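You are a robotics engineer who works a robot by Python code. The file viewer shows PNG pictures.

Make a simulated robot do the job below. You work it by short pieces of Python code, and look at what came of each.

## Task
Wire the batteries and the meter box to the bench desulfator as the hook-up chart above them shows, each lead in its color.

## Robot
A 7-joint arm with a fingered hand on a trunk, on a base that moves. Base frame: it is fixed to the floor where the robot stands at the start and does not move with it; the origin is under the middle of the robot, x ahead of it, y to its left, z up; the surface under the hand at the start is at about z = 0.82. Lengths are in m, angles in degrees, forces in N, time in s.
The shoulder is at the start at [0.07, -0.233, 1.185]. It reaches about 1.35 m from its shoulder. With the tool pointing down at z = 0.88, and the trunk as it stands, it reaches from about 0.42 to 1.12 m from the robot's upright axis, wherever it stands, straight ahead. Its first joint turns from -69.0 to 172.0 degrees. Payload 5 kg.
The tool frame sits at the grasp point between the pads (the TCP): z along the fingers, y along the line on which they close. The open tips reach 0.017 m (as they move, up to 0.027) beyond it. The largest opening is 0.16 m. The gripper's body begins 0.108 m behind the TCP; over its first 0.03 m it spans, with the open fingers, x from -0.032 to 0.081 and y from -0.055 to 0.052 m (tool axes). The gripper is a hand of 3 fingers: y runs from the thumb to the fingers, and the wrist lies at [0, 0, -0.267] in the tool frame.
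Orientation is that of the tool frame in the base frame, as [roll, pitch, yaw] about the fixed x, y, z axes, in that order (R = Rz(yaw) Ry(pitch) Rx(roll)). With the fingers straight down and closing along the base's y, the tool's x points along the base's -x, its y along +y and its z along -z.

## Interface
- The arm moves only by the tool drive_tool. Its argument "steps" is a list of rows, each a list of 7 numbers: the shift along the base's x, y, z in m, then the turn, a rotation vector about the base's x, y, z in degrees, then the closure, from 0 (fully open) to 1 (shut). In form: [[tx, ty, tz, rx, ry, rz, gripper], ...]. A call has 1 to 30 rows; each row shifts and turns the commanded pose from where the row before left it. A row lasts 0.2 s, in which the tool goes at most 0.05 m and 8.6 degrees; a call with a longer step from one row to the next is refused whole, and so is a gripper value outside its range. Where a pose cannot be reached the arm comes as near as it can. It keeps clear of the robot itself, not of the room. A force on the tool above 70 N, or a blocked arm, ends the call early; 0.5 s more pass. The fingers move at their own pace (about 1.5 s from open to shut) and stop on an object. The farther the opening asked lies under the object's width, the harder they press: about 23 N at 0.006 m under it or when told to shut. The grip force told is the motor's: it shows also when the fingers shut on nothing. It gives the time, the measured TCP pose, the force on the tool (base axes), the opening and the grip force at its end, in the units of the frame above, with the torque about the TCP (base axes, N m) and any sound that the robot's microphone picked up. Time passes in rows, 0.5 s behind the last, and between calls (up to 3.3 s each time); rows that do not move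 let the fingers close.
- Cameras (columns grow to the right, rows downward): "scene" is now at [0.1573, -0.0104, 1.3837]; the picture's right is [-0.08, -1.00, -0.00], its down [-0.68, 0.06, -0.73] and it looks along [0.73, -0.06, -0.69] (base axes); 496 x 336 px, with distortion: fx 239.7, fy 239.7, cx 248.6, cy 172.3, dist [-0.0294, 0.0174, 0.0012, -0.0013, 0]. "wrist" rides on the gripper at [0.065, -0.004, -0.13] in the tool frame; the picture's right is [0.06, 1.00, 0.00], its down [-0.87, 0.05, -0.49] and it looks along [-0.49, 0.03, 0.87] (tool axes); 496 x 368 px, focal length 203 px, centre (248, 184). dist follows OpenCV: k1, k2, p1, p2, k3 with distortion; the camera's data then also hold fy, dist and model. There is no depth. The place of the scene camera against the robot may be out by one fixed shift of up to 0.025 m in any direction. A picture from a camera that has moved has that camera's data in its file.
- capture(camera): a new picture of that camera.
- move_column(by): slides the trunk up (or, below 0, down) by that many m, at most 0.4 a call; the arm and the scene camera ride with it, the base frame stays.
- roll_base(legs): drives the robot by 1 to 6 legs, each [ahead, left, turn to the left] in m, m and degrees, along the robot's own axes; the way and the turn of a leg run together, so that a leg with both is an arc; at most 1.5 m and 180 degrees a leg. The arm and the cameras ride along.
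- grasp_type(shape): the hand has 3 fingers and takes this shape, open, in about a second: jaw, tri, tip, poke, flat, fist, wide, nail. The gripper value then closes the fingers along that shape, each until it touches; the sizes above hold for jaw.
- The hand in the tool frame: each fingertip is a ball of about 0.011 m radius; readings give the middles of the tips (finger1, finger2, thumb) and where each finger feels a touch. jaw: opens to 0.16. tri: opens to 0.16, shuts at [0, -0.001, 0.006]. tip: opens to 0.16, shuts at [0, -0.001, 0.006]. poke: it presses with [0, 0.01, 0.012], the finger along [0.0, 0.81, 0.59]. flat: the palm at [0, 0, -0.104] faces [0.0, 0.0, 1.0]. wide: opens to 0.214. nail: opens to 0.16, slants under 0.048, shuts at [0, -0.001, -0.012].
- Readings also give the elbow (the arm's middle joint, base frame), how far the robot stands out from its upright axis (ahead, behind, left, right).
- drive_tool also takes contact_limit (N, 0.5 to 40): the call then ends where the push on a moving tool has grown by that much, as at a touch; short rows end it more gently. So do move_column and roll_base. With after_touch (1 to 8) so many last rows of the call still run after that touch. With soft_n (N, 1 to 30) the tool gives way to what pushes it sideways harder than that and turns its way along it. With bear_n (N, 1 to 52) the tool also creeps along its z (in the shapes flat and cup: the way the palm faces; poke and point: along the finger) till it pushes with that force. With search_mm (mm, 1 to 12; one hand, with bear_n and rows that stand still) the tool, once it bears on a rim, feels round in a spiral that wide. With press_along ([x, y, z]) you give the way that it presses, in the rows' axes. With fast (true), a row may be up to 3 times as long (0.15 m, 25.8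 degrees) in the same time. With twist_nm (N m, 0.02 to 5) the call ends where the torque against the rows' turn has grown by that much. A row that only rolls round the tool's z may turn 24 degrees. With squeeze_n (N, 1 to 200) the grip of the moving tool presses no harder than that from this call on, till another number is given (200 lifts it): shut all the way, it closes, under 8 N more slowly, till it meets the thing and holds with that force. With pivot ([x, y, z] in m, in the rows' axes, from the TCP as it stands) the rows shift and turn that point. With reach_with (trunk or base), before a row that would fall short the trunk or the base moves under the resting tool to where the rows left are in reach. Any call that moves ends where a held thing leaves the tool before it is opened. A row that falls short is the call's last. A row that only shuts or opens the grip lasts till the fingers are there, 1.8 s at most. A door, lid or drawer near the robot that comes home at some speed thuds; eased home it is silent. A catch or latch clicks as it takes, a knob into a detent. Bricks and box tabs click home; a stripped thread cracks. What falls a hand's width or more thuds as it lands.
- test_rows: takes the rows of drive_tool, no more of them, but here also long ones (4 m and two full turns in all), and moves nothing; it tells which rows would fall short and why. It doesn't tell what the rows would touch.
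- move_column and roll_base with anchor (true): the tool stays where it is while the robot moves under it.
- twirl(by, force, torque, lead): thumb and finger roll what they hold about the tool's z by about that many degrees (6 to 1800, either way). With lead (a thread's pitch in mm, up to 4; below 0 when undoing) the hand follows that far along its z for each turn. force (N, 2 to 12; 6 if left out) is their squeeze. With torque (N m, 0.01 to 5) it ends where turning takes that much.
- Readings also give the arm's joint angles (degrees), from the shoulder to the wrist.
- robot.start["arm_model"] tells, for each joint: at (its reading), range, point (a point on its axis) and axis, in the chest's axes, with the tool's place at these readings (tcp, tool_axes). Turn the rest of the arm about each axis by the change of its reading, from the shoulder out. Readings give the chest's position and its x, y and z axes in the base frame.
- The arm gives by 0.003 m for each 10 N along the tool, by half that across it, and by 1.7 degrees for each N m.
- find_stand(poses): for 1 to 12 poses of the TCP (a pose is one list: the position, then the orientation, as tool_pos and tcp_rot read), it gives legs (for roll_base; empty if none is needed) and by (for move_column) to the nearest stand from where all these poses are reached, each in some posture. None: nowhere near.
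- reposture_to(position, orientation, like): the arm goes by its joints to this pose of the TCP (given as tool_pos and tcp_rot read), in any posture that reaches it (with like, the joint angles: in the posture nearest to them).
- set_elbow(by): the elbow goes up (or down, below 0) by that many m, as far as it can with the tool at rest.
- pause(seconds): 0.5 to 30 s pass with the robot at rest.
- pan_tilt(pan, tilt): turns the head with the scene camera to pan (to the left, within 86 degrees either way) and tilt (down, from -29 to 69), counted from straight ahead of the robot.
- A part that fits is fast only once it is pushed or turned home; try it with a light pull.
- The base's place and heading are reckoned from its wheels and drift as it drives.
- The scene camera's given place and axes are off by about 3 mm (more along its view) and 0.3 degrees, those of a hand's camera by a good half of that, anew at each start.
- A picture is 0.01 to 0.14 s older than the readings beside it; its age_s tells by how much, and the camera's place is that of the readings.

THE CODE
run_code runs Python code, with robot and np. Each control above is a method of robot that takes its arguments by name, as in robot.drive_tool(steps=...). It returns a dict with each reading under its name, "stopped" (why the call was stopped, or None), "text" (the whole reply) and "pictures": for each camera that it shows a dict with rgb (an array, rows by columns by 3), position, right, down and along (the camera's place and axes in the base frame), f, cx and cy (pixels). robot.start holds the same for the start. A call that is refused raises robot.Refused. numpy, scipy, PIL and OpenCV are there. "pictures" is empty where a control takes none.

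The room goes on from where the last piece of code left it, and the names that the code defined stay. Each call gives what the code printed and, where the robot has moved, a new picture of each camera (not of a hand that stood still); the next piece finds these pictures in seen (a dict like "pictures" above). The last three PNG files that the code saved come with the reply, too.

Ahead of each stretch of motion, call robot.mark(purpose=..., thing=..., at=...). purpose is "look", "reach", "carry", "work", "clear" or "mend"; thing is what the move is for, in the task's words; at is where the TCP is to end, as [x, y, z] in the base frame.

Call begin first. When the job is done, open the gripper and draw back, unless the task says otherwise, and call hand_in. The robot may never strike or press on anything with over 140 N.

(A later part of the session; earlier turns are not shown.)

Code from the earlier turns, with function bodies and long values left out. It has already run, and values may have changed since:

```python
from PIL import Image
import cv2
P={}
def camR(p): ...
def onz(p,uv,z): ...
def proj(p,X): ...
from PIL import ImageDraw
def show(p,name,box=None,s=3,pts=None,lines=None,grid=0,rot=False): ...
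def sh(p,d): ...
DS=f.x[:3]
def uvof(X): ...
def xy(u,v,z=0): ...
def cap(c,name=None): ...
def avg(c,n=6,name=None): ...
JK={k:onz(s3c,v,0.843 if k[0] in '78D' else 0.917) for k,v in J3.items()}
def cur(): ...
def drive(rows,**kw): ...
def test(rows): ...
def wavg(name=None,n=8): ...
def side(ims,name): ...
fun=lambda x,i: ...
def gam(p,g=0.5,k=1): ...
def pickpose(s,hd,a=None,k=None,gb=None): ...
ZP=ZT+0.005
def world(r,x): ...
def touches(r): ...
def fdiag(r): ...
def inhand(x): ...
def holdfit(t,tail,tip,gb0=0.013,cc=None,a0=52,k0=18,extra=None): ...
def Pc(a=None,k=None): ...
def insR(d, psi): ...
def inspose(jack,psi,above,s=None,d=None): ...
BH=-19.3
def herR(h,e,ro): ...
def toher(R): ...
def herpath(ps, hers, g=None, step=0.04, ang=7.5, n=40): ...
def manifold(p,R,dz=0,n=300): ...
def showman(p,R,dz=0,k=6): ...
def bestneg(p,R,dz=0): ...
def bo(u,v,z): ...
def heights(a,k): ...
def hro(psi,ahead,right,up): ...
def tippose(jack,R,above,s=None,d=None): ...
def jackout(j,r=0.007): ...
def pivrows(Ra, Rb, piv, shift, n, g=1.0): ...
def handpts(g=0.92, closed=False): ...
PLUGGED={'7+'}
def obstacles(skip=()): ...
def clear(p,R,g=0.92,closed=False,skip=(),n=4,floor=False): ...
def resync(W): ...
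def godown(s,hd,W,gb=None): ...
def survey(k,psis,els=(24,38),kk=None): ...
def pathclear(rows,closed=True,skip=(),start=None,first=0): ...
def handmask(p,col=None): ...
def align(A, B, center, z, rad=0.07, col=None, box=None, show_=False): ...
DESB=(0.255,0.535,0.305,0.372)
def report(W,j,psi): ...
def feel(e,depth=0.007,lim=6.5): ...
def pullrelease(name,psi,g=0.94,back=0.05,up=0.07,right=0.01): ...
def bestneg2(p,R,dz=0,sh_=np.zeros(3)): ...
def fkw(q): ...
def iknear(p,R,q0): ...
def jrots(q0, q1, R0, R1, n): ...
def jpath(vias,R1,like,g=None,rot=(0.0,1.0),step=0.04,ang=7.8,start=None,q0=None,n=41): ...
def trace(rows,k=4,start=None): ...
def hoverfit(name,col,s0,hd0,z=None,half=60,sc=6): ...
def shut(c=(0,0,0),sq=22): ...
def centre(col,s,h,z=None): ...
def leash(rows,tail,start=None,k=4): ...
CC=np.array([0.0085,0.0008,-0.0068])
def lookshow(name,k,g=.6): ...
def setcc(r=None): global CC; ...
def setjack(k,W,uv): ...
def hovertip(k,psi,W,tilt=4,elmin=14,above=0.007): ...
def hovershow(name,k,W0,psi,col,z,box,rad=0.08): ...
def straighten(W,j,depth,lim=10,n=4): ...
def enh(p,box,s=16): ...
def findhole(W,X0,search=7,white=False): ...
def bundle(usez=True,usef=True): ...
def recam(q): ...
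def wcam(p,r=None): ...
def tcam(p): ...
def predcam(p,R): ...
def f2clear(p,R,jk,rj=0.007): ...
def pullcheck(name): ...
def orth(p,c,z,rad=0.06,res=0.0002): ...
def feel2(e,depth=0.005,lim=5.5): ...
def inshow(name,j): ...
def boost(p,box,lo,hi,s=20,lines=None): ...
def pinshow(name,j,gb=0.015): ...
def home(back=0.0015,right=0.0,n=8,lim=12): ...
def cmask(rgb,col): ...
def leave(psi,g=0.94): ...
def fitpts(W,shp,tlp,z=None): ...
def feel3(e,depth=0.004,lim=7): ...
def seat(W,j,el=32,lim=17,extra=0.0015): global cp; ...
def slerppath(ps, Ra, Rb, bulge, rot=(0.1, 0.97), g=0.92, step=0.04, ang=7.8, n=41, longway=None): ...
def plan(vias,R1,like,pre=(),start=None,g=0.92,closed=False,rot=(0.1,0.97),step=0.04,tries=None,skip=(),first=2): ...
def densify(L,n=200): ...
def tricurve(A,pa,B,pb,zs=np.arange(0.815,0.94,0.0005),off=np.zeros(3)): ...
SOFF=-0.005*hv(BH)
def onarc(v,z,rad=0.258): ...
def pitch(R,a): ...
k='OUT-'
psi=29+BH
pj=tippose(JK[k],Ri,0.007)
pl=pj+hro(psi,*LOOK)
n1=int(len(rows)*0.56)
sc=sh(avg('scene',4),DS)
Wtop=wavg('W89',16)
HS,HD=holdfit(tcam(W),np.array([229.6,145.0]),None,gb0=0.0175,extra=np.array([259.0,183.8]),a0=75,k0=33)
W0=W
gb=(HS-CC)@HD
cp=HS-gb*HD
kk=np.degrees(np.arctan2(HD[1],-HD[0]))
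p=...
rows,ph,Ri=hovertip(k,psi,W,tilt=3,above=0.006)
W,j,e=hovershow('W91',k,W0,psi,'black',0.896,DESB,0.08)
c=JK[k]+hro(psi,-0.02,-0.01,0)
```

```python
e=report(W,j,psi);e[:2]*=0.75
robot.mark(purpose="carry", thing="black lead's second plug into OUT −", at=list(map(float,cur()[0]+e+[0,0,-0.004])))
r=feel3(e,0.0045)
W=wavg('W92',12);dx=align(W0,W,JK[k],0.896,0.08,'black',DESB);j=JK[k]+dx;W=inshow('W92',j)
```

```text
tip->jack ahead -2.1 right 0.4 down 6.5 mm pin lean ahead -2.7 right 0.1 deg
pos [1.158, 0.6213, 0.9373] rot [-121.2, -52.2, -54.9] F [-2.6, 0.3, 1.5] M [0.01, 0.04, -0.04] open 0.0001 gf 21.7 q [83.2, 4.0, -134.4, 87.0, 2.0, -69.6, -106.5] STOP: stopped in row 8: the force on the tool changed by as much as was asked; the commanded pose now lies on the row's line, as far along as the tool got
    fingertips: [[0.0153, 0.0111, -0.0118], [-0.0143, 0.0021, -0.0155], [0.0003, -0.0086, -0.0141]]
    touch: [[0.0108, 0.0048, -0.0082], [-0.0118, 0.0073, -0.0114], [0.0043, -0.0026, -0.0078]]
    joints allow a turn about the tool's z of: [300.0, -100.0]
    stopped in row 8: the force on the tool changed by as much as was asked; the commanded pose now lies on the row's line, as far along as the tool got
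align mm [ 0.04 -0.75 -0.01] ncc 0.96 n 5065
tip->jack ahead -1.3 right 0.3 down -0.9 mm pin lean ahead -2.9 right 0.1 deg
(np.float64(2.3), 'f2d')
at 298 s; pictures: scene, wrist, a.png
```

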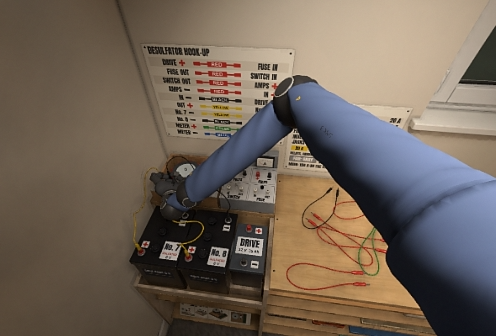

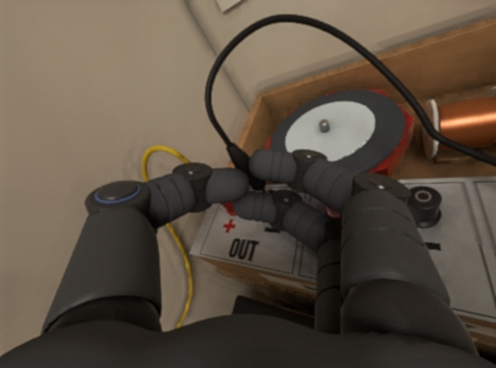

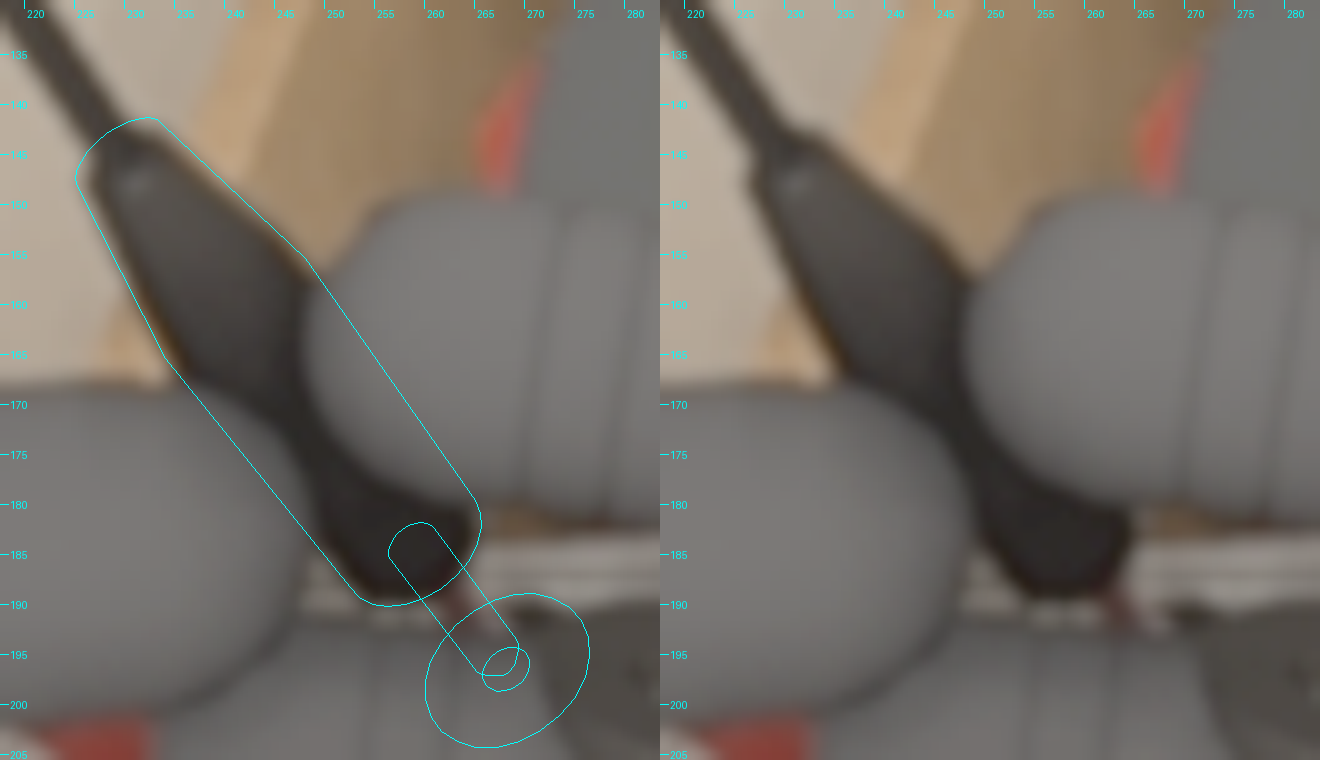

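```python
b=hro(psi,-0.0011,0.0,0)
rows=[[float(b[0]),float(b[1]),0.0003,0,0,0,1.0],[float(b[0]),float(b[1]),0,0,0,0,1.0]]+[[0,0,-0.001,0,0,0,1.0]]*5
r=drive(rows,contact_limit=7)
W=wavg('W93',12);dx=align(W0,W,JK[k],0.896,0.08,'black',DESB);j=JK[k]+dx;W=inshow('W93',j)
```

```text
pos [1.1558, 0.621, 0.9341] rot [-120.8, -52.1, -55.3] F [1.6, 1.3, 2.8] M [0.01, -0.05, -0.02] open 0.0001 gf 21.8 q [83.2, 3.8, -135.2, 87.1, 2.7, -69.9, -106.3] STOP: None
    fingertips: [[0.0153, 0.0111, -0.0118], [-0.0147, 0.0017, -0.015], [0.0003, -0.0086, -0.0141]]
    touch: [[0.0114, 0.0038, -0.0088], -, [0.0033, -0.0032, -0.008]]
    joints allow a turn about the tool's z of: [300.0, -100.0]
align mm [-0.36 -0.07 -0.01] ncc 0.96 n 4838
tip->jack ahead 1.1 right -1.2 down -3.7 mm pin lean ahead -2.7 right -0.0 deg
(np.float64(1.7), 'f2d')
at 300 s; pictures: scene, wrist, a.png
```

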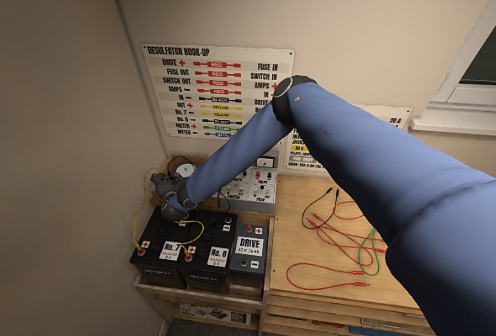

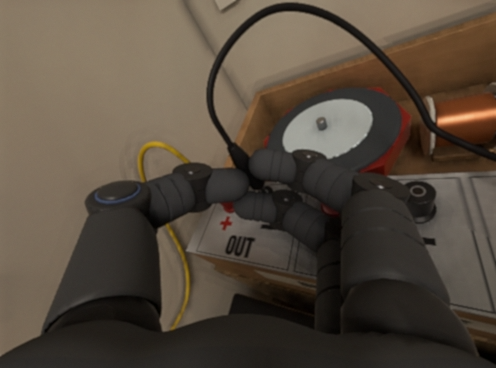

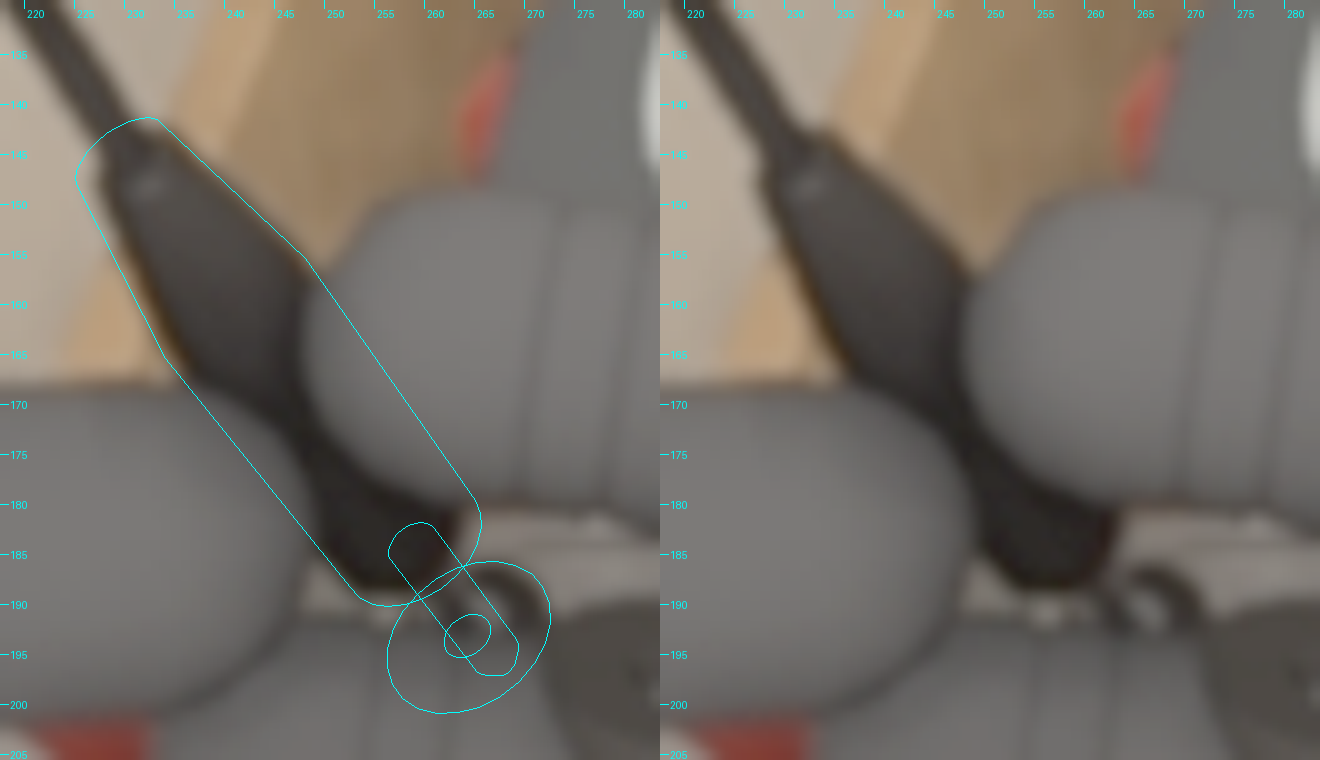

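```python
j=j+hro(psi,-0.0003,-0.0007,0)
robot.mark(purpose="work", thing="press the black plug home in OUT −", at=list(map(float,cur()[0]+[0,0,-0.013])))
ok=seat(W,j,el=37)
if ok: r=pullcheck('OUT −')
W=pinshow('W94',j,0.015)
```

```text
pinch->jack ahead -0.8 right -1.9, to go 12.2
pos [1.1522, 0.6202, 0.922] rot [-143.2, -41.9, -38.5] F [1.4, 0.5, 3.9] M [-0.06, -0.05, -0.01] open 0.0001 gf 21.4 q [75.3, 11.7, -110.1, 86.8, -26.8, -57.9, -106.5] STOP: stopped in row 15: the force on the tool changed by as much as was asked; the commanded pose now lies on the row's line, as far along as the tool got
    fingertips: [[0.0153, 0.0111, -0.0118], [-0.0147, 0.0017, -0.015], [0.0003, -0.0086, -0.0141]]
    touch: [[0.0122, 0.0048, -0.0073], -, [0.004, -0.0033, -0.0073]]
    joints allow a turn about the tool's z of: [230.0, -110.0]
    heard: snap
    stopped in row 15: the force on the tool changed by as much as was asked; the commanded pose now lies on the row's line, as far along as the tool got
pull: F0 3.9 rose 1.8 mm F [0.6, 0.3, -2.2] [] stopped
pinch rel jack mm: ahead -0.8 right 0.6 up 18.6 (np.float64(4.3), 'f2d')
at 306 s; pictures: scene, wrist, a.png
```

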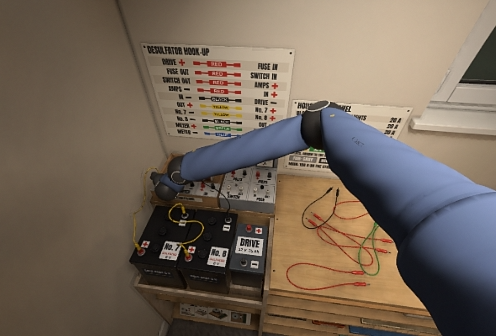

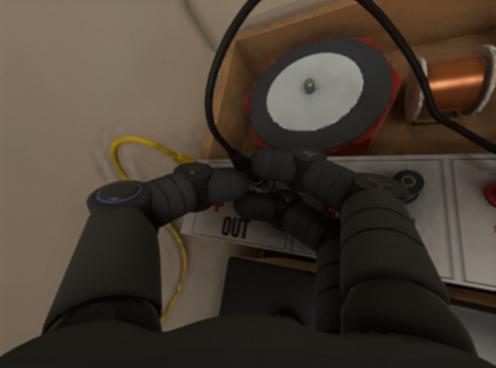

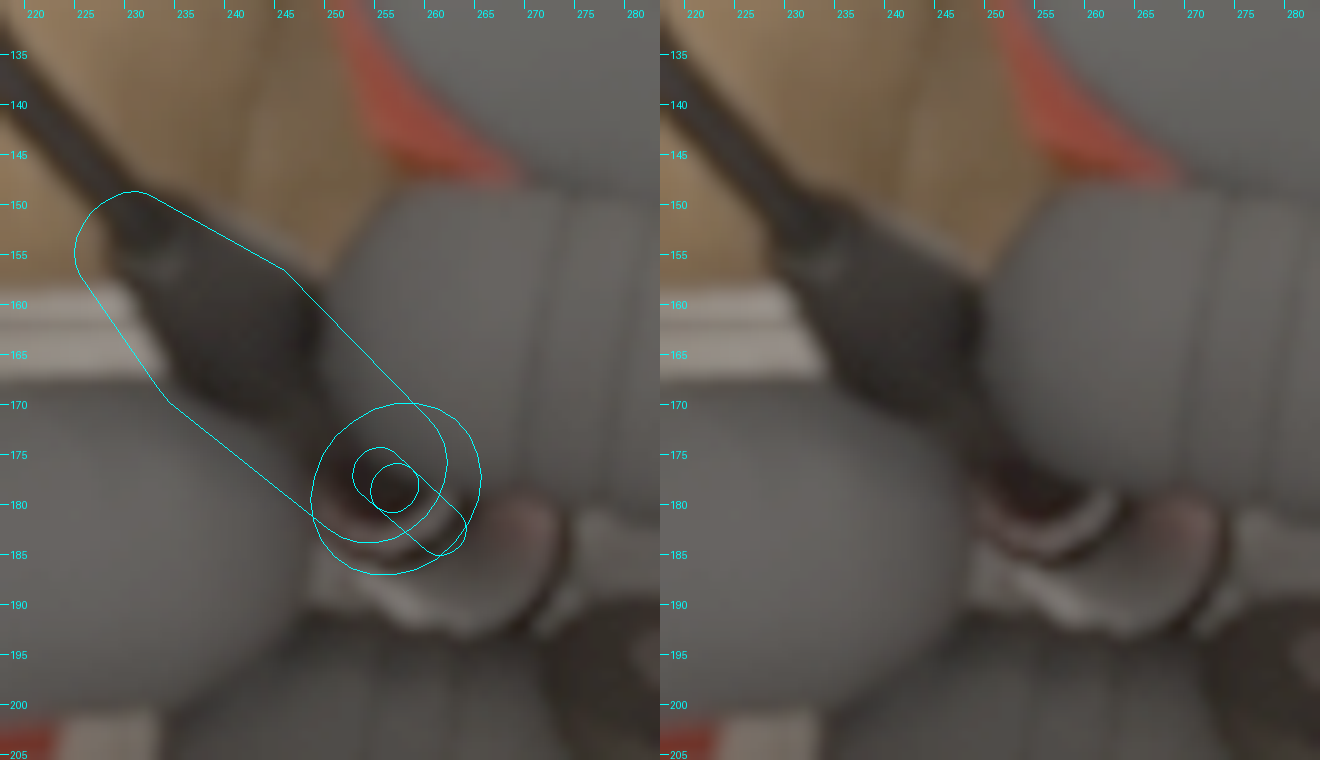

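```python
PLUGGED.add('OUT-');JK['OUT-']=j.copy()
def bmap(p,ur,vr,z=0.8235,res=0.0005,off=np.zeros(3),g=0.8):
    us=np.arange(ur[0],ur[1],-res);vs=np.arange(vr[1],vr[0],-res);uu,vv=np.meshgrid(us,vs)
    X=xy(0,0,z)+uu[...,None]*bo(1,0,0)+vv[...,None]*bo(0,1,0)-off
    Xf=X.reshape(-1,3);c=(Xf-p['position'])@camR(p);x,y=c[:,0]/c[:,2],c[:,1]/c[:,2]
    if p.get('dist') is not None and np.any(p['dist']):
        k1,k2,p1_,p2_,k3=p['dist'];r2=x*x+y*y;f=1+k1*r2+k2*r2*r2;x,y=x*f+2*p1_*x*y+p2_*(r2+2*x*x),y*f+p1_*(r2+2*y*y)+2*p2_*x*y
    u=(x*p['f']+p['cx']).reshape(uu.shape);v=(y*p.get('fy',p['f'])+p['cy']).reshape(uu.shape)
    im=Image.fromarray(cv2.remap(gam(p,g)['rgb'],u.astype('f4'),v.astype('f4'),cv2.INTER_CUBIC));d=ImageDraw.Draw(im)
    for a in np.arange(np.floor(ur[0]*20)/20,ur[1],-0.05):
        xx=(ur[0]-a)/res;d.text((xx+2,2),'%.2f'%a,fill=(0,80,255))
        for b in np.arange(np.ceil(vr[0]*20)/20,vr[1],0.05):
            yy=(vr[1]-b)/res;d.line([xx-3,yy,xx+3,yy],fill=(0,80,255));d.line([xx,yy-3,xx,yy+3],fill=(0,80,255));d.text((2,yy),'%.2f'%b,fill=(0,80,255))
    return im
bmap(P['W82'],(0.0,-0.62),(0.0,0.55)).save('a.png')
sc=sh(avg('scene',16),DS);bmap(P['s11'] if False else sc,(0.0,-0.62),(0.0,0.55),off=SOFF).save('b.png')
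```

```text
noise 0.7289483054342999
at 306 s; pictures: a.png, b.png
```

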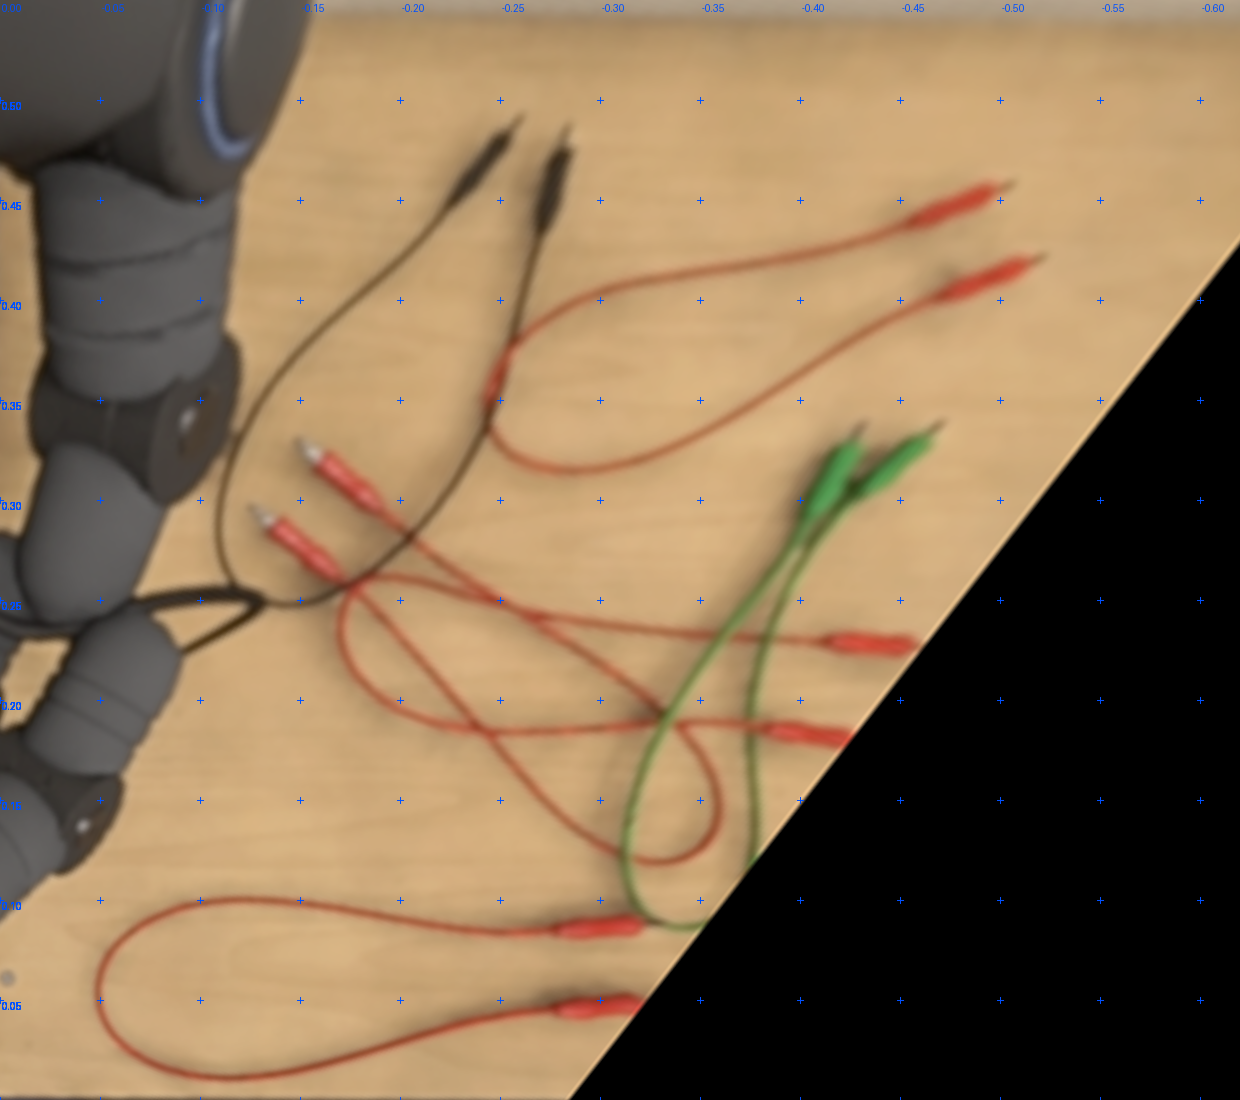

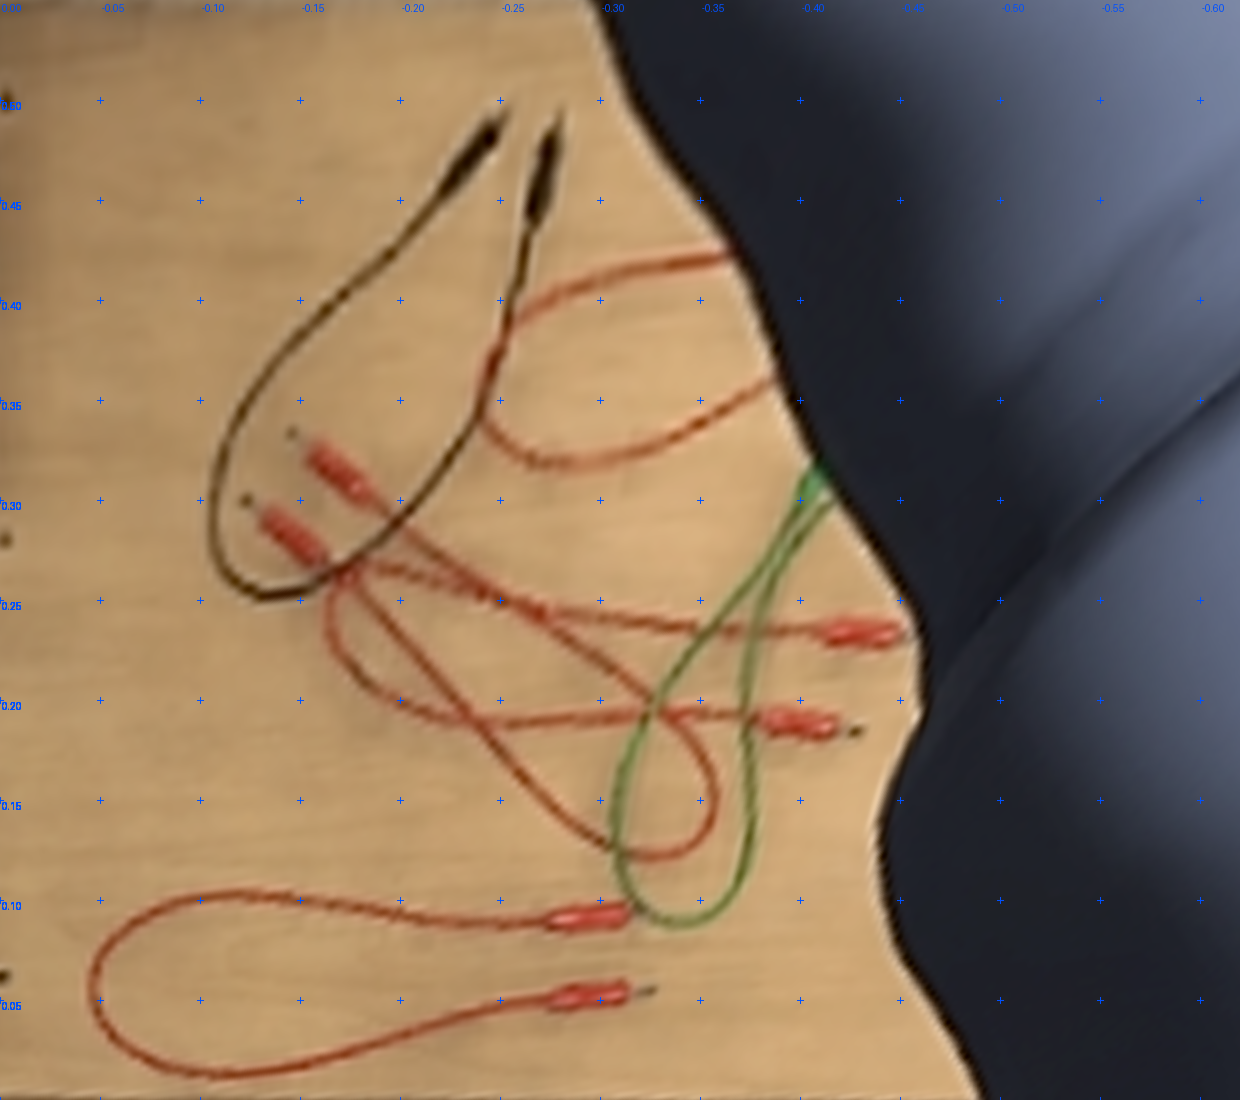

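```python
for nm,(u,v,hd) in dict(gR=(-0.461,0.332,-51),gL=(-0.424,0.326,-30),r4n=(-0.425,0.184,-97),r4f=(-0.457,0.228,-93),r3n=(-0.513,0.417,-70),r1n=(-0.318,0.05,-87)).items():
    pp,Rp=pickpose(xy(u,v,ZP),hd+BH);print(nm);showman(pp,Rp,0,7)
# jack positions from the top view
for n in('V+','V-','A+','A-','SWI','SWO','FUI','FUO','IN-','IN+','MET-'):
    uv,q=findhole(Wtop,JK[n],5,white=n[:2] in('SW','FU'))
    if uv is not None:print(n,np.round(uv-proj(Wtop,JK[n]),1),round(q,2),np.round((onz(Wtop,uv,0.9137)-JK[n])*1e3,1))
show(gam(Wtop,.8),'a.png',(230,20,400,180),7,pts=[JK[n] for n in('V+','V-','A+','A-','SWI','SWO','FUI','FUO','IN-','IN+')],grid=10)
```

```text
gR
    [ -1.  17.  24. 101.  19. -94. -26.] elbow [-0.34 -0.23  0.95]
    [ 21.  71. -43.  97. -68. -40. 119.] elbow [-0.64 -0.05  1.31]
    [ 33.  74. -59.  97. -65. -37. 121.] elbow [-0.64 -0.03  1.34]
    [  50.  -11.   80.   97.   70.  -41. -140.] elbow [0.03 0.06 1.13]
    [  66.   75. -102.   98.  -57.  -31.  127.] elbow [-0.63  0.01  1.41]
    [  83.   -2.  125.  100.   37.  -20. -164.] elbow [-0.    0.21  1.4 ]
    [  99.   67. -147.   99.  -44.  -24.  136.] elbow [-0.58  0.08  1.49]
gL
    [ -4.  51.   4.  99. -78. -55.  81.] elbow [-0.59 -0.16  1.13]
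    [ 14.  73. -39. 102. -59. -39.  96.] elbow [-0.66 -0.07  1.31]
    [ 31.  77. -62. 102. -54. -36.  99.] elbow [-0.66 -0.04  1.36]
    [  49.  -13.   81.  100.   72.  -49. -164.] elbow [0.04 0.05 1.13]
    [  66.   77. -104.  103.  -47.  -32.  105.] elbow [-0.64 -0.    1.41]
    [  83.   75. -124.  103.  -43.  -30.  108.] elbow [-0.63  0.02  1.44]
    [  99.   70. -147.  104.  -37.  -27.  113.] elbow [-0.6   0.06  1.49]
r4n
    [ -12.   29.    7.  111.   33. -112.   28.] elbow [-0.47 -0.29  1.  ]
    [  42.   72.  -73.  106.  -84.  -32. -172.] elbow [-0.63 -0.01  1.34]
    [  43.  -18.   74.  106.   83.  -31. -102.] elbow [ 0.07 -0.01  1.09]
    [  61.  -19.   97.  109.   64.  -21. -108.] elbow [0.11 0.08 1.22]
    [  79.   70. -120.  108.  -70.  -24. -168.] elbow [-0.6   0.05  1.42]
    [  97.   63. -147.  109.  -59.  -19. -164.] elbow [-0.55  0.1   1.49]
r4f
    [  -9.   31.    7.  105.   39. -110.   16.] elbow [-0.47 -0.26  1.01]
    [ 34.  71. -61. 101. -84. -33. 177.] elbow [-0.63 -0.02  1.32]
    [  44.  -14.   74.  101.   81.  -32. -105.] elbow [0.04 0.02 1.1 ]
    [  63.  -14.   99.  103.   61.  -20. -112.] elbow [0.08 0.11 1.23]
    [  83.   -6.  125.  105.   37.  -10. -124.] elbow [0.03 0.19 1.39]
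    [  98.   64. -147.  104.  -58.  -18. -173.] elbow [-0.56  0.1   1.49]
r3n
    [  9.  24.  21.  86.   8. -95.   2.] elbow [-0.37 -0.13  0.99]
    [ 26.  60. -31.  76. -80. -45. 123.] elbow [-0.58 -0.01  1.23]
    [ 38.  66. -55.  78. -73. -35. 129.] elbow [-0.59  0.01  1.3 ]
    [  53.   -2.   78.   78.   69.  -30. -115.] elbow [-0.04  0.12  1.16]
    [  67.   -2.   99.   81.   56.  -16. -126.] elbow [-0.02  0.17  1.26]
    [  82.   66. -121.   81.  -57.  -17.  143.] elbow [-0.57  0.09  1.43]
    [  96.   17.  147.   85.   12.    4. -162.] elbow [-0.18  0.24  1.51]
r1n
    [ -25.   25.    1.  127.   16. -110.   45.] elbow [-0.47 -0.41  1.01]
    [  60.   65. -104.  125.  -84.  -38. -151.] elbow [-0.57  0.06  1.34]
    [  73.   63. -121.  125.  -77.  -36. -150.] elbow [-0.55  0.1   1.38]
    [ 167.  128.  147.  126.   66. -115.   32.] elbow [-0.6  -0.22  1.13]
    [ 167.  128.  147.  126.   66. -115.   32.] elbow [-0.6  -0.22  1.13]
V+ [5. 5.] 0.32 [ -3.1 -12.    0. ]
V- [0.  0.5] 0.39 [-0.7 -0.4  0. ]
A+ [ 5.  -4.8] 0.45 [11.2 -3.7  0. ]
A- [ 5. -2.] 0.3 [ 7.2 -6.2  0. ]
SWI [0. 0.] 0.98 [0. 0. 0.]
SWO [ 0.2 -0.2] 0.98 [ 0.6 -0.2  0. ]
FUI [0. 1.] 0.98 [-1.6 -0.9  0. ]
FUO [0.2 1.2] 0.99 [-1.8 -1.6  0. ]
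IN- [-5. -1.] 0.3 [-2.7  8.7  0. ]
IN+ [-5. -5.] 0.32 [ 3.2 11.6  0. ]
MET- [-5.   1.2] 0.28 [-5.8  6.9  0. ]
at 306 s; pictures: a.png
```

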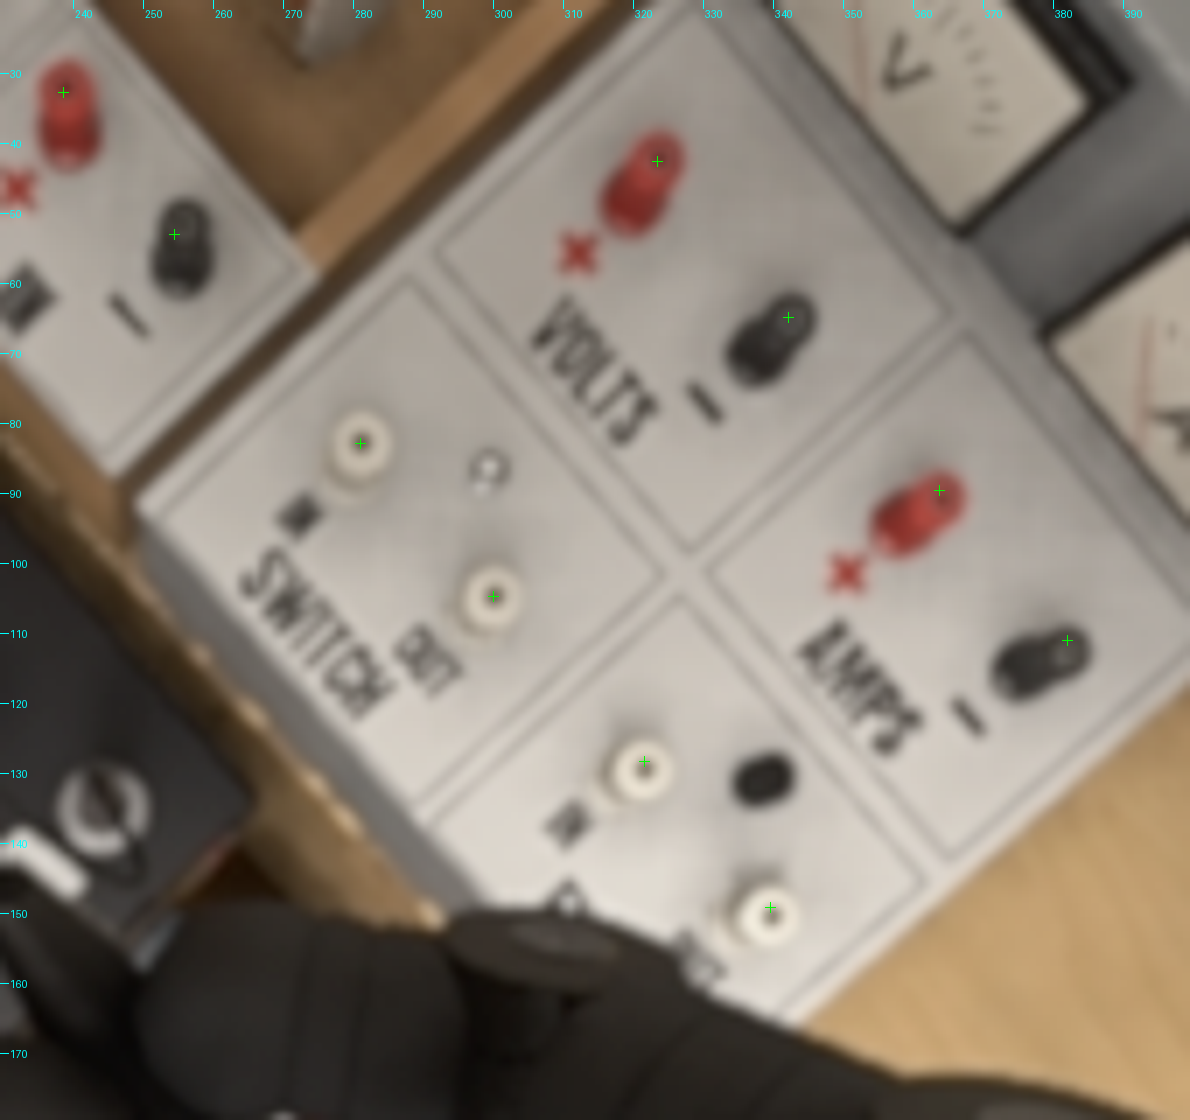

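```python
for n,uv in{'A+':(363.8,90.5),'A-':(382,113),'IN-':(256,51.5),'V-':(342.3,64.7),'V+':(323.7,42.2),'FUI':(321.7,129.3),'FUO':(339.7,150.3)}.items():setjack(n,Wtop,uv)
cpn=np.array([0.0084,0.0018,-0.0068])
def surv(k,psis,plugged,el2=37,gb=0.016,ro=33):
    global PLUGGED
    keep=PLUGGED;PLUGGED=set(plugged)
    for ps in psis:
        R=herR(ps+BH,19,ro);pa=JK[k]+[0,0,gb+0.012]-R@cpn;c1=clear(pa,R,closed=True,skip=(k,),n=3)
        R2=herR(ps+BH,el2,ro);pb=JK[k]+[0,0,gb-0.001]-R2@cpn;c2=clear(pb,R2,closed=True,skip=(k,),n=3);c3=clear(pb,R2,g=0.945,skip=(k,),n=2)
        f=lambda c:' '.join('%s:%.0f(%s)'%(a,b[0]*1e3,b[1]) for a,b in c)
        print(k,ps,'| entry',f(c1),'| home',f(c2),'| open',f(c3))
    PLUGGED=keep
done=set(PLUGGED)
for k_ in['V+','MET+','V-','MET-','A+','A-','IN+','SWI','IN-','SWO','FUI','FUO','D+','D-']:
    surv(k_,(10,22,34,46),done);done.add(k_)
```

```text
A+ moved mm [-1.3 -0.8  0. ]
A- moved mm [-3.  -1.6  0. ]
IN- moved mm [ 3.4 -1.1  0. ]
V- moved mm [0.4 0.  0. ]
V+ moved mm [0.9 0.2 0. ]
FUI moved mm [-1.3 -0.9  0. ]
FUO moved mm [-1.7 -1.1  0. ]
V+ 10 | entry toggle:-4(f2p) boxes:3(f2p) SWO:5(f2p) | home toggle:3(f2p) boxes:3(f2m) V-:8(f1m) | open boxes:-3(f2m) toggle:5(f2p)
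V+ 22 | entry boxes:3(f2p) SWO:6(f2p) V-:10(f1m) | home boxes:3(f2m) V-:5(f1m) toggle:18(f2p) | open boxes:-3(f2m) V-:1(f1m)
V+ 34 | entry boxes:3(f2p) V-:9(f2m) meters:17(f1m) | home boxes:3(f2m) V-:4(f1m) meters:18(f1d) | open boxes:-3(f2m) V-:1(f1m)
V+ 46 | entry V-:-1(f2m) boxes:3(f2p) meters:10(f1m) | home V-:2(f2m) boxes:3(f2m) meters:11(f1m) | open V-:-5(f2m) boxes:-3(f2m)
MET+ 10 | entry OUT-plug:3(thm) boxes:3(f2p) MET-:10(f1m) | home OUT-plug:-2(thm) boxes:3(f2m) MET-:4(f1m) | open OUT-plug:-6(thm) boxes:-3(f2m)
MET+ 22 | entry boxes:3(f2p) MET-:10(f1m) OUT-plug:10(thm) | home MET-:2(f1m) boxes:3(f2m) OUT-plug:4(thm) | open boxes:-3(f2m) MET-:0(f1m)
MET+ 34 | entry boxes:3(f2p) MET-:3(f2m) IN+:14(f1p) | home MET-:2(f1m) boxes:3(f2m) OUT-plug:11(thm) | open boxes:-3(f2m) MET-:-1(f2m)
MET+ 46 | entry MET-:-5(f2m) boxes:3(f2p) IN+:9(f1p) | home MET-:-2(f2m) boxes:3(f2m) IN+:13(f2p) | open MET-:-9(f2m) boxes:-3(f2m)
V- 10 | entry boxes:3(f2p) V+plug:5(thm) FUI:9(f2p) | home V+plug:1(thm) boxes:3(f2m) A+:14(f1m) | open V+plug:-4(thm) boxes:-3(f2m)
V- 22 | entry boxes:3(f2p) FUI:6(f2p) fuse:11(f2p) | home boxes:3(f2m) V+plug:6(thm) A+:10(f1m) | open boxes:-3(f2m) V+plug:3(thm)
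V- 34 | entry boxes:3(f2p) fuse:3(f2p) A+:10(f1m) | home boxes:3(f2m) A+:7(f1m) V+plug:13(thm) | open boxes:-3(f2m) A+:4(f1m)
V- 46 | entry A+:1(f2m) boxes:3(f2p) fuse:7(f2p) | home boxes:3(f2m) A+:5(f2m) meters:11(f1m) | open boxes:-3(f2m) A+:-2(f2m)
MET- 10 | entry boxes:3(f2p) MET+plug:3(thm) IN+:12(f1m) | home MET+plug:-2(thm) boxes:3(f2m) IN+:7(f1m) | open MET+plug:-6(thm) boxes:-3(f2m)
MET- 22 | entry boxes:3(f2p) IN+:10(f1m) MET+plug:10(thm) | home boxes:3(f2m) IN+:3(f1m) MET+plug:4(thm) | open boxes:-3(f2m) IN+:1(f1m)
MET- 34 | entry boxes:3(f2p) IN+:9(f2m) IN-:16(f1p) | home IN+:2(f1m) boxes:3(f2m) MET+plug:12(thm) | open boxes:-3(f2m) IN+:0(f1m)
MET- 46 | entry IN+:0(f2m) boxes:3(f2p) IN-:9(f1p) | home IN+:3(f1m) boxes:3(f2m) IN-:14(f1p) | open IN+:-4(f2m) boxes:-3(f2m)
A+ 10 | entry fuse:-5(f2p) boxes:3(f2p) FUO:5(f2p) | home fuse:-0(f2p) boxes:3(f2m) V-plug:8(thm) | open boxes:-3(f2m) fuse:3(f2p)
A+ 22 | entry boxes:3(f2p) FUO:6(f2p) fuse:10(f2p) | home boxes:3(f2m) A-:6(f1m) V-plug:14(thm) | open boxes:-3(f2m) A-:2(f1m)
A+ 34 | entry boxes:3(f2p) A-:9(f2m) meters:18(f1m) | home boxes:3(f2m) A-:5(f1m) meters:18(f1d) | open boxes:-3(f2m) A-:2(f1m)
A+ 46 | entry A-:-1(f2m) boxes:3(f2p) meters:10(f1m) | home A-:2(f2m) boxes:3(f2m) meters:11(f1m) | open A-:-4(f2m) boxes:-3(f2m)
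A- 10 | entry boxes:3(f2p) A+plug:7(thm) FUO:22(f2p) | home A+plug:3(thm) boxes:3(f2m) A+:22(thd) | open boxes:-3(f2m) A+plug:-2(thm)
A- 22 | entry boxes:6(f2m) A+plug:14(thm) meters:22(f1d) | home boxes:3(f2m) A+plug:8(thm) meters:21(f1d) | open boxes:-3(f2m) A+plug:5(thm)
A- 34 | entry boxes:6(f2m) meters:18(f1m) A+plug:21(thm) | home boxes:3(f2m) A+plug:15(thm) meters:19(f1d) | open boxes:-3(f2m) A+plug:13(thm)
A- 46 | entry boxes:7(f2m) meters:11(f1m) A+plug:28(thm) | home boxes:3(f2m) meters:12(f1m) A+plug:22(thm) | open boxes:-3(f2m) meters:10(f1m)
IN+ 10 | entry MET-plug:-0(thm) boxes:3(f2p) IN-:11(f1m) | home MET-plug:-6(thm) boxes:3(f2m) IN-:5(f1m) | open MET-plug:-10(thm) boxes:-3(f2m)
IN+ 22 | entry boxes:3(f2p) MET-plug:6(thm) IN-:10(f1m) | home MET-plug:0(thm) IN-:3(f1m) boxes:3(f2m) | open boxes:-3(f2m) MET-plug:-2(thm)
IN+ 34 | entry boxes:3(f2p) IN-:7(f2m) MET-plug:13(thm) | home IN-:2(f1m) boxes:3(f2m) MET-plug:8(thm) | open boxes:-3(f2m) IN-:0(f1m)
IN+ 46 | entry IN-:-2(f2m) boxes:3(f2p) MET-plug:21(thm) | home IN-:2(f2m) boxes:3(f2m) MET-plug:15(thm) | open IN-:-6(f2m) boxes:-3(f2m)
SWI 10 | entry boxes:3(f2p) SWO:14(f1m) toggle:20(f1d) | home boxes:3(f2m) SWO:9(f1m) toggle:14(f1d) | open boxes:-3(f2m) SWO:6(f1m)
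SWI 22 | entry boxes:3(f2p) SWO:11(f1m) toggle:15(f1m) | home boxes:3(f2m) SWO:5(f1m) toggle:10(f1d) | open boxes:-3(f2m) SWO:2(f1m)
SWI 34 | entry boxes:3(f2p) SWO:10(f1m) toggle:10(f1m) | home boxes:3(f2m) SWO:4(f1m) toggle:6(f1d) | open boxes:-3(f2m) SWO:1(f1m)
SWI 46 | entry SWO:-1(f2m) boxes:3(f2p) toggle:7(f1m) | home toggle:1(f1m) SWO:2(f2m) boxes:3(f2m) | open SWO:-4(f2m) boxes:-3(f2m)
IN- 10 | entry IN+plug:-1(thm) boxes:3(f2p) SWIplug:18(f1m) | home IN+plug:-7(thm) boxes:3(f2m) IN+:16(thd) | open IN+plug:-10(thm) boxes:-3(f2m)
IN- 22 | entry boxes:3(f2p) IN+plug:6(thm) SWIplug:7(f1m) | home IN+plug:-0(thm) boxes:3(f2m) SWIplug:7(f1m) | open boxes:-3(f2m) IN+plug:-3(thm)
IN- 34 | entry SWIplug:-5(f1m) boxes:3(f2p) SWI:9(f1p) | home SWIplug:-5(f1m) boxes:3(f2m) IN+plug:7(thm) | open SWIplug:-6(f1m) boxes:-3(f2m)
IN- 46 | entry SWIplug:-14(f1p) SWI:-2(f2p) boxes:3(f2p) | home SWIplug:-14(f1p) boxes:3(f2m) SWI:4(f2p) | open SWIplug:-13(f1p) boxes:-3(f2m)
SWO 10 | entry boxes:3(f2p) SWIplug:6(thm) FUI:18(f1m) | home SWIplug:1(thm) boxes:3(f2m) FUI:14(f1m) | open boxes:-3(f2m) SWIplug:-3(thm)
SWO 22 | entry boxes:3(f2p) SWIplug:12(thm) FUI:13(f1m) | home boxes:3(f2m) SWIplug:7(thm) FUI:10(f1m) | open boxes:-3(f2m) SWIplug:4(thm)
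SWO 34 | entry boxes:3(f2p) FUI:10(f1m) SWIplug:20(thm) | home boxes:3(f2m) FUI:7(f1m) SWIplug:14(thm) | open boxes:-3(f2m) FUI:4(f1m)
SWO 46 | entry FUI:2(f2m) boxes:3(f2p) fuse:17(f1p) | home boxes:3(f2m) FUI:5(f2m) fuse:20(f1p) | open boxes:-3(f2m) FUI:-1(f2m)
FUI 10 | entry boxes:3(f2p) SWOplug:12(thm) FUO:14(f1m) | home boxes:3(f2m) SWOplug:8(thm) FUO:8(f1m) | open boxes:-3(f2m) SWOplug:4(thm)
FUI 22 | entry boxes:3(f2p) FUO:10(f1m) SWOplug:18(thm) | home boxes:3(f2m) FUO:5(f1m) SWOplug:14(thm) | open boxes:-3(f2m) FUO:2(f1m)
FUI 34 | entry boxes:3(f2p) FUO:9(f2m) fuse:14(f1m) | home boxes:3(f2m) FUO:4(f1m) fuse:10(f1d) | open boxes:-3(f2m) FUO:1(f1m)
FUI 46 | entry FUO:-1(f2m) boxes:3(f2p) fuse:11(f1m) | home FUO:2(f2m) boxes:3(f2m) fuse:5(f1m) | open FUO:-5(f2m) boxes:-3(f2m)
FUO 10 | entry boxes:3(f2p) FUIplug:6(thm) fuse:23(f2n) | home FUIplug:1(thm) boxes:3(f2m) fuse:20(thn) | open boxes:-3(f2m) FUIplug:-3(thm)
FUO 22 | entry boxes:6(f2m) FUIplug:13(thm) fuse:27(f2n) | home boxes:3(f2m) FUIplug:7(thm) fuse:22(thn) | open boxes:-3(f2m) FUIplug:4(thm)
FUO 34 | entry boxes:6(f2m) FUIplug:20(thm) fuse:30(f2n) | home boxes:3(f2m) FUIplug:14(thm) fuse:25(thn) | open boxes:-3(f2m) FUIplug:12(thm)
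FUO 46 | entry boxes:6(f2m) FUIplug:27(thm) fuse:32(thn) | home boxes:3(f2m) FUIplug:21(thm) fuse:26(f1n) | open boxes:-3(f2m) FUIplug:20(thm)
D+ 10 | entry D-:28(palm) 8-plug:56(thm) 8-:67(thm) | home D-:48(f2p) 8-plug:52(thm) 8-:58(thm) | open 8-plug:48(thm) D-:49(f2p)
D+ 22 | entry D-:40(neck) 8-plug:63(thm) boxes:71(f1d) | home 8-plug:58(thm) 8-:63(thm) D-:64(palm) | open 8-plug:55(thm) 8-:61(thm)
D+ 34 | entry D-:56(palm) boxes:67(f1m) 8-plug:70(thm) | home 8-plug:65(thm) boxes:68(f1d) 8-:69(thm) | open 8-plug:63(thm) boxes:67(f1d)
D+ 46 | entry boxes:60(f1m) D-:70(palm) 8-plug:78(thm) | home boxes:61(f1m) 8-plug:72(thm) 8-:76(thm) | open boxes:59(f1m) 8-plug:71(thm)
D- 10 | entry cap:108(thm) D+plug:120(f1n) D+:121(f1n) | home cap:102(thm) D+:118(f1n) D+plug:119(f1n) | open cap:99(thm) D+:119(f1n)
D- 22 | entry cap:113(thm) D+plug:119(f1d) D+:120(f1d) | home cap:105(thm) D+:117(f1d) D+plug:118(f1d) | open cap:102(thm) D+:116(f1n)
D- 34 | entry D+plug:116(f1d) D+:117(f1d) cap:118(thm) | home cap:110(thm) D+:114(f1d) D+plug:115(f1d) | open cap:107(thm) D+:113(f1d)
D- 46 | entry D+:110(f1m) D+plug:111(f1m) cap:125(thm) | home D+:110(f1m) D+plug:112(f1m) cap:116(thm) | open D+:109(f1m) D+plug:111(f1d)
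at 306 s; pictures: none, as the robot has not moved
```

```python
for k_,ps in(('V+',30),('V-',27),('A+',30),('A-',30)):
    for el in(19,37):
        R=herR(ps+BH,el,33);p=JK[k_]+[0,0,0.03 if el<20 else .015]-R@cpn;print(k_,el);showman(p,R,0,6)
sB,hB=xy(-0.459,0.333,ZP),-51+BH
pp,Rp=pickpose(sB,hB);hov=pp+[0,0,0.065]
rel,p,p1,R=leave(psi,0.955)
rows=plan([p+hro(psi,-0.04,0.01,0.08),xy(0.2,0.26,1.07),xy(-0.2,0.29,1.03),hov],Rp,[66,75,-102,98,-57,-31,127],pre=rel,start=(p1,R),rot=(0.08,0.97),step=0.045)
trace(rows,3,start=(p1,R))
```

```text
V+ 19
    [  7.  -7.   1.  97.  -9. -34. 118.] elbow [-0.08 -0.24  0.94]
    [ 23.  30. -48.  97.  16. -35. 160.] elbow [-0.35 -0.03  1.03]
    [ 38.  38. -74.  96.  25. -39. 176.] elbow [-0.38  0.07  1.13]
    [  56.   40.  -99.   96.   31.  -44. -169.] elbow [-0.37  0.15  1.23]
    [  71.   36. -122.   96.   35.  -49. -155.] elbow [-0.32  0.2   1.31]
    [  86.   25. -147.   96.   36.  -56. -133.] elbow [-0.22  0.24  1.42]
V+ 37
    [ 11. -10.   2.  98.  -4. -57. 112.] elbow [-0.04 -0.21  0.95]
    [  31.   32.  -49.   97.  -12.  -52. -178.] elbow [-0.35  0.03  1.08]
    [  45.   39.  -71.   97.  -11.  -50. -159.] elbow [-0.38  0.11  1.17]
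    [  62.   40.  -94.   97.  -10.  -48. -142.] elbow [-0.36  0.17  1.27]
    [  80.   36. -119.   97.   -7.  -46. -124.] elbow [-0.31  0.22  1.38]
    [  96.   22. -147.   98.   -2.  -45. -100.] elbow [-0.19  0.24  1.51]
V- 19
    [  5.  -3.   1. 100.  -8. -34. 121.] elbow [-0.12 -0.25  0.93]
    [ 22.  35. -50.  99.  20. -37. 163.] elbow [-0.39 -0.03  1.05]
    [ 39.  42. -77.  99.  28. -41. 178.] elbow [-0.42  0.07  1.15]
    [  53.   43.  -97.   99.   33.  -44. -172.] elbow [-0.4   0.13  1.22]
    [  70.   40. -122.   98.   38.  -50. -157.] elbow [-0.36  0.19  1.31]
    [  85.   29. -147.   98.   41.  -57. -138.] elbow [-0.26  0.23  1.41]
V- 37
    [ 10.  -4.   1. 100.  -6. -57. 120.] elbow [-0.1  -0.21  0.94]
    [  27.   35.  -45.  100.  -11.  -52. -178.] elbow [-0.38  0.01  1.07]
    [  47.   43.  -75.  100.  -10.  -50. -155.] elbow [-0.41  0.11  1.2 ]
    [  63.   44.  -97.  100.   -8.  -49. -140.] elbow [-0.4   0.16  1.29]
    [  80.   40. -120.  100.   -5.  -48. -124.] elbow [-0.35  0.21  1.39]
    [  96.   27. -147.  100.   -1.  -47. -101.] elbow [-0.23  0.24  1.51]
A+ 19
    [  3.   6.   1. 102. -15. -32. 133.] elbow [-0.22 -0.23  0.93]
    [ 20.  42. -48. 102.  14. -32. 168.] elbow [-0.46 -0.04  1.08]
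    [  38.   49.  -76.  101.   25.  -35. -179.] elbow [-0.47  0.05  1.18]
    [  53.   50.  -98.  101.   31.  -38. -170.] elbow [-0.46  0.11  1.25]
    [  68.   47. -120.  101.   38.  -42. -160.] elbow [-0.42  0.16  1.32]
    [  84.   37. -147.  100.   46.  -49. -145.] elbow [-0.33  0.22  1.41]
A+ 37
    [  8.   2.   5. 102. -24. -56. 135.] elbow [-0.17 -0.2   0.94]
    [  27.   42.  -46.  102.  -15.  -46. -172.] elbow [-0.45  0.01  1.11]
    [  46.   50.  -75.  103.   -9.  -44. -156.] elbow [-0.47  0.09  1.22]
    [  61.   51.  -95.  103.   -5.  -43. -146.] elbow [-0.46  0.14  1.3 ]
    [  78.   47. -120.  103.   -0.  -43. -133.] elbow [-0.42  0.18  1.39]
    [  95.   35. -147.  103.    7.  -43. -115.] elbow [-0.31  0.23  1.49]
A- 19
    [  1.  13.   1. 103. -17. -30. 140.] elbow [-0.28 -0.23  0.94]
    [ 18.  47. -48. 103.  14. -29. 172.] elbow [-0.5  -0.05  1.11]
    [  35.   53.  -73.  103.   23.  -32. -178.] elbow [-0.51  0.03  1.19]
    [  52.   54.  -98.  102.   31.  -35. -169.] elbow [-0.5   0.09  1.26]
    [  68.   51. -120.  102.   38.  -38. -161.] elbow [-0.46  0.14  1.33]
    [  84.   42. -147.  101.   48.  -45. -149.] elbow [-0.38  0.2   1.41]
A- 37
    [  7.  12.   2. 103. -31. -52. 150.] elbow [-0.26 -0.18  0.95]
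    [  26.   48.  -47.  104.  -15.  -42. -169.] elbow [-0.5   0.    1.14]
    [  44.   55.  -73.  104.   -9.  -41. -157.] elbow [-0.51  0.07  1.24]
    [  61.   55.  -97.  104.   -3.  -40. -147.] elbow [-0.5   0.12  1.31]
    [  80.   51. -123.  104.    3.  -40. -136.] elbow [-0.45  0.17  1.4 ]
    [ 97. -19. 147. 103.  34. -57. -55.] elbow [0.15 0.13 1.52]
bulge [ 0.  0. 40.] rows 39 q [  75.   78. -105.  103.  -63.  -29.  130.] err 0.000 margin 15 clear 98
bulge [ 0.  0. 20.] rows 37 q [  79.   77. -109.  103.  -62.  -29.  130.] err 0.000 margin 12 clear 98
bulge [40.  0.  0.] rows 40 q [ 62.  78. -89. 102. -66. -31. 129.] err 0.000 margin 12 clear 78
22 every row is in reach
fingertips at the last pose, as now bent (base frame): [[0.834, -0.228, 0.897], [0.815, -0.252, 0.907], [0.809, -0.236, 0.898]]
   2 [0.41 0.31 1.03] head 34 el 39 roll 43
   5 [0.29 0.27 1.06] head 44 el 43 roll 67
   8 [0.18 0.26 1.07] head 49 el 48 roll 92
   11 [0.09 0.26 1.07] head 48 el 52 roll 114
   14 [0.01 0.27 1.06] head 44 el 55 roll 133
   17 [-0.06  0.27  1.05] head 37 el 58 roll 149
   20 [-0.12  0.28  1.04] head 27 el 61 roll 163
   23 [-0.18  0.29  1.03] head 16 el 63 roll 176
   26 [-0.23  0.29  1.02] head 4 el 65 roll -174
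   29 [-0.28  0.3   1.01] head -10 el 67 roll -164
   32 [-0.33  0.31  0.98] head -25 el 68 roll -156
   35 [-0.39  0.31  0.94] head -41 el 69 roll -148
   38 [-0.45  0.32  0.89] head -51 el 70 roll -144
at 306 s; pictures: scene, wrist
```

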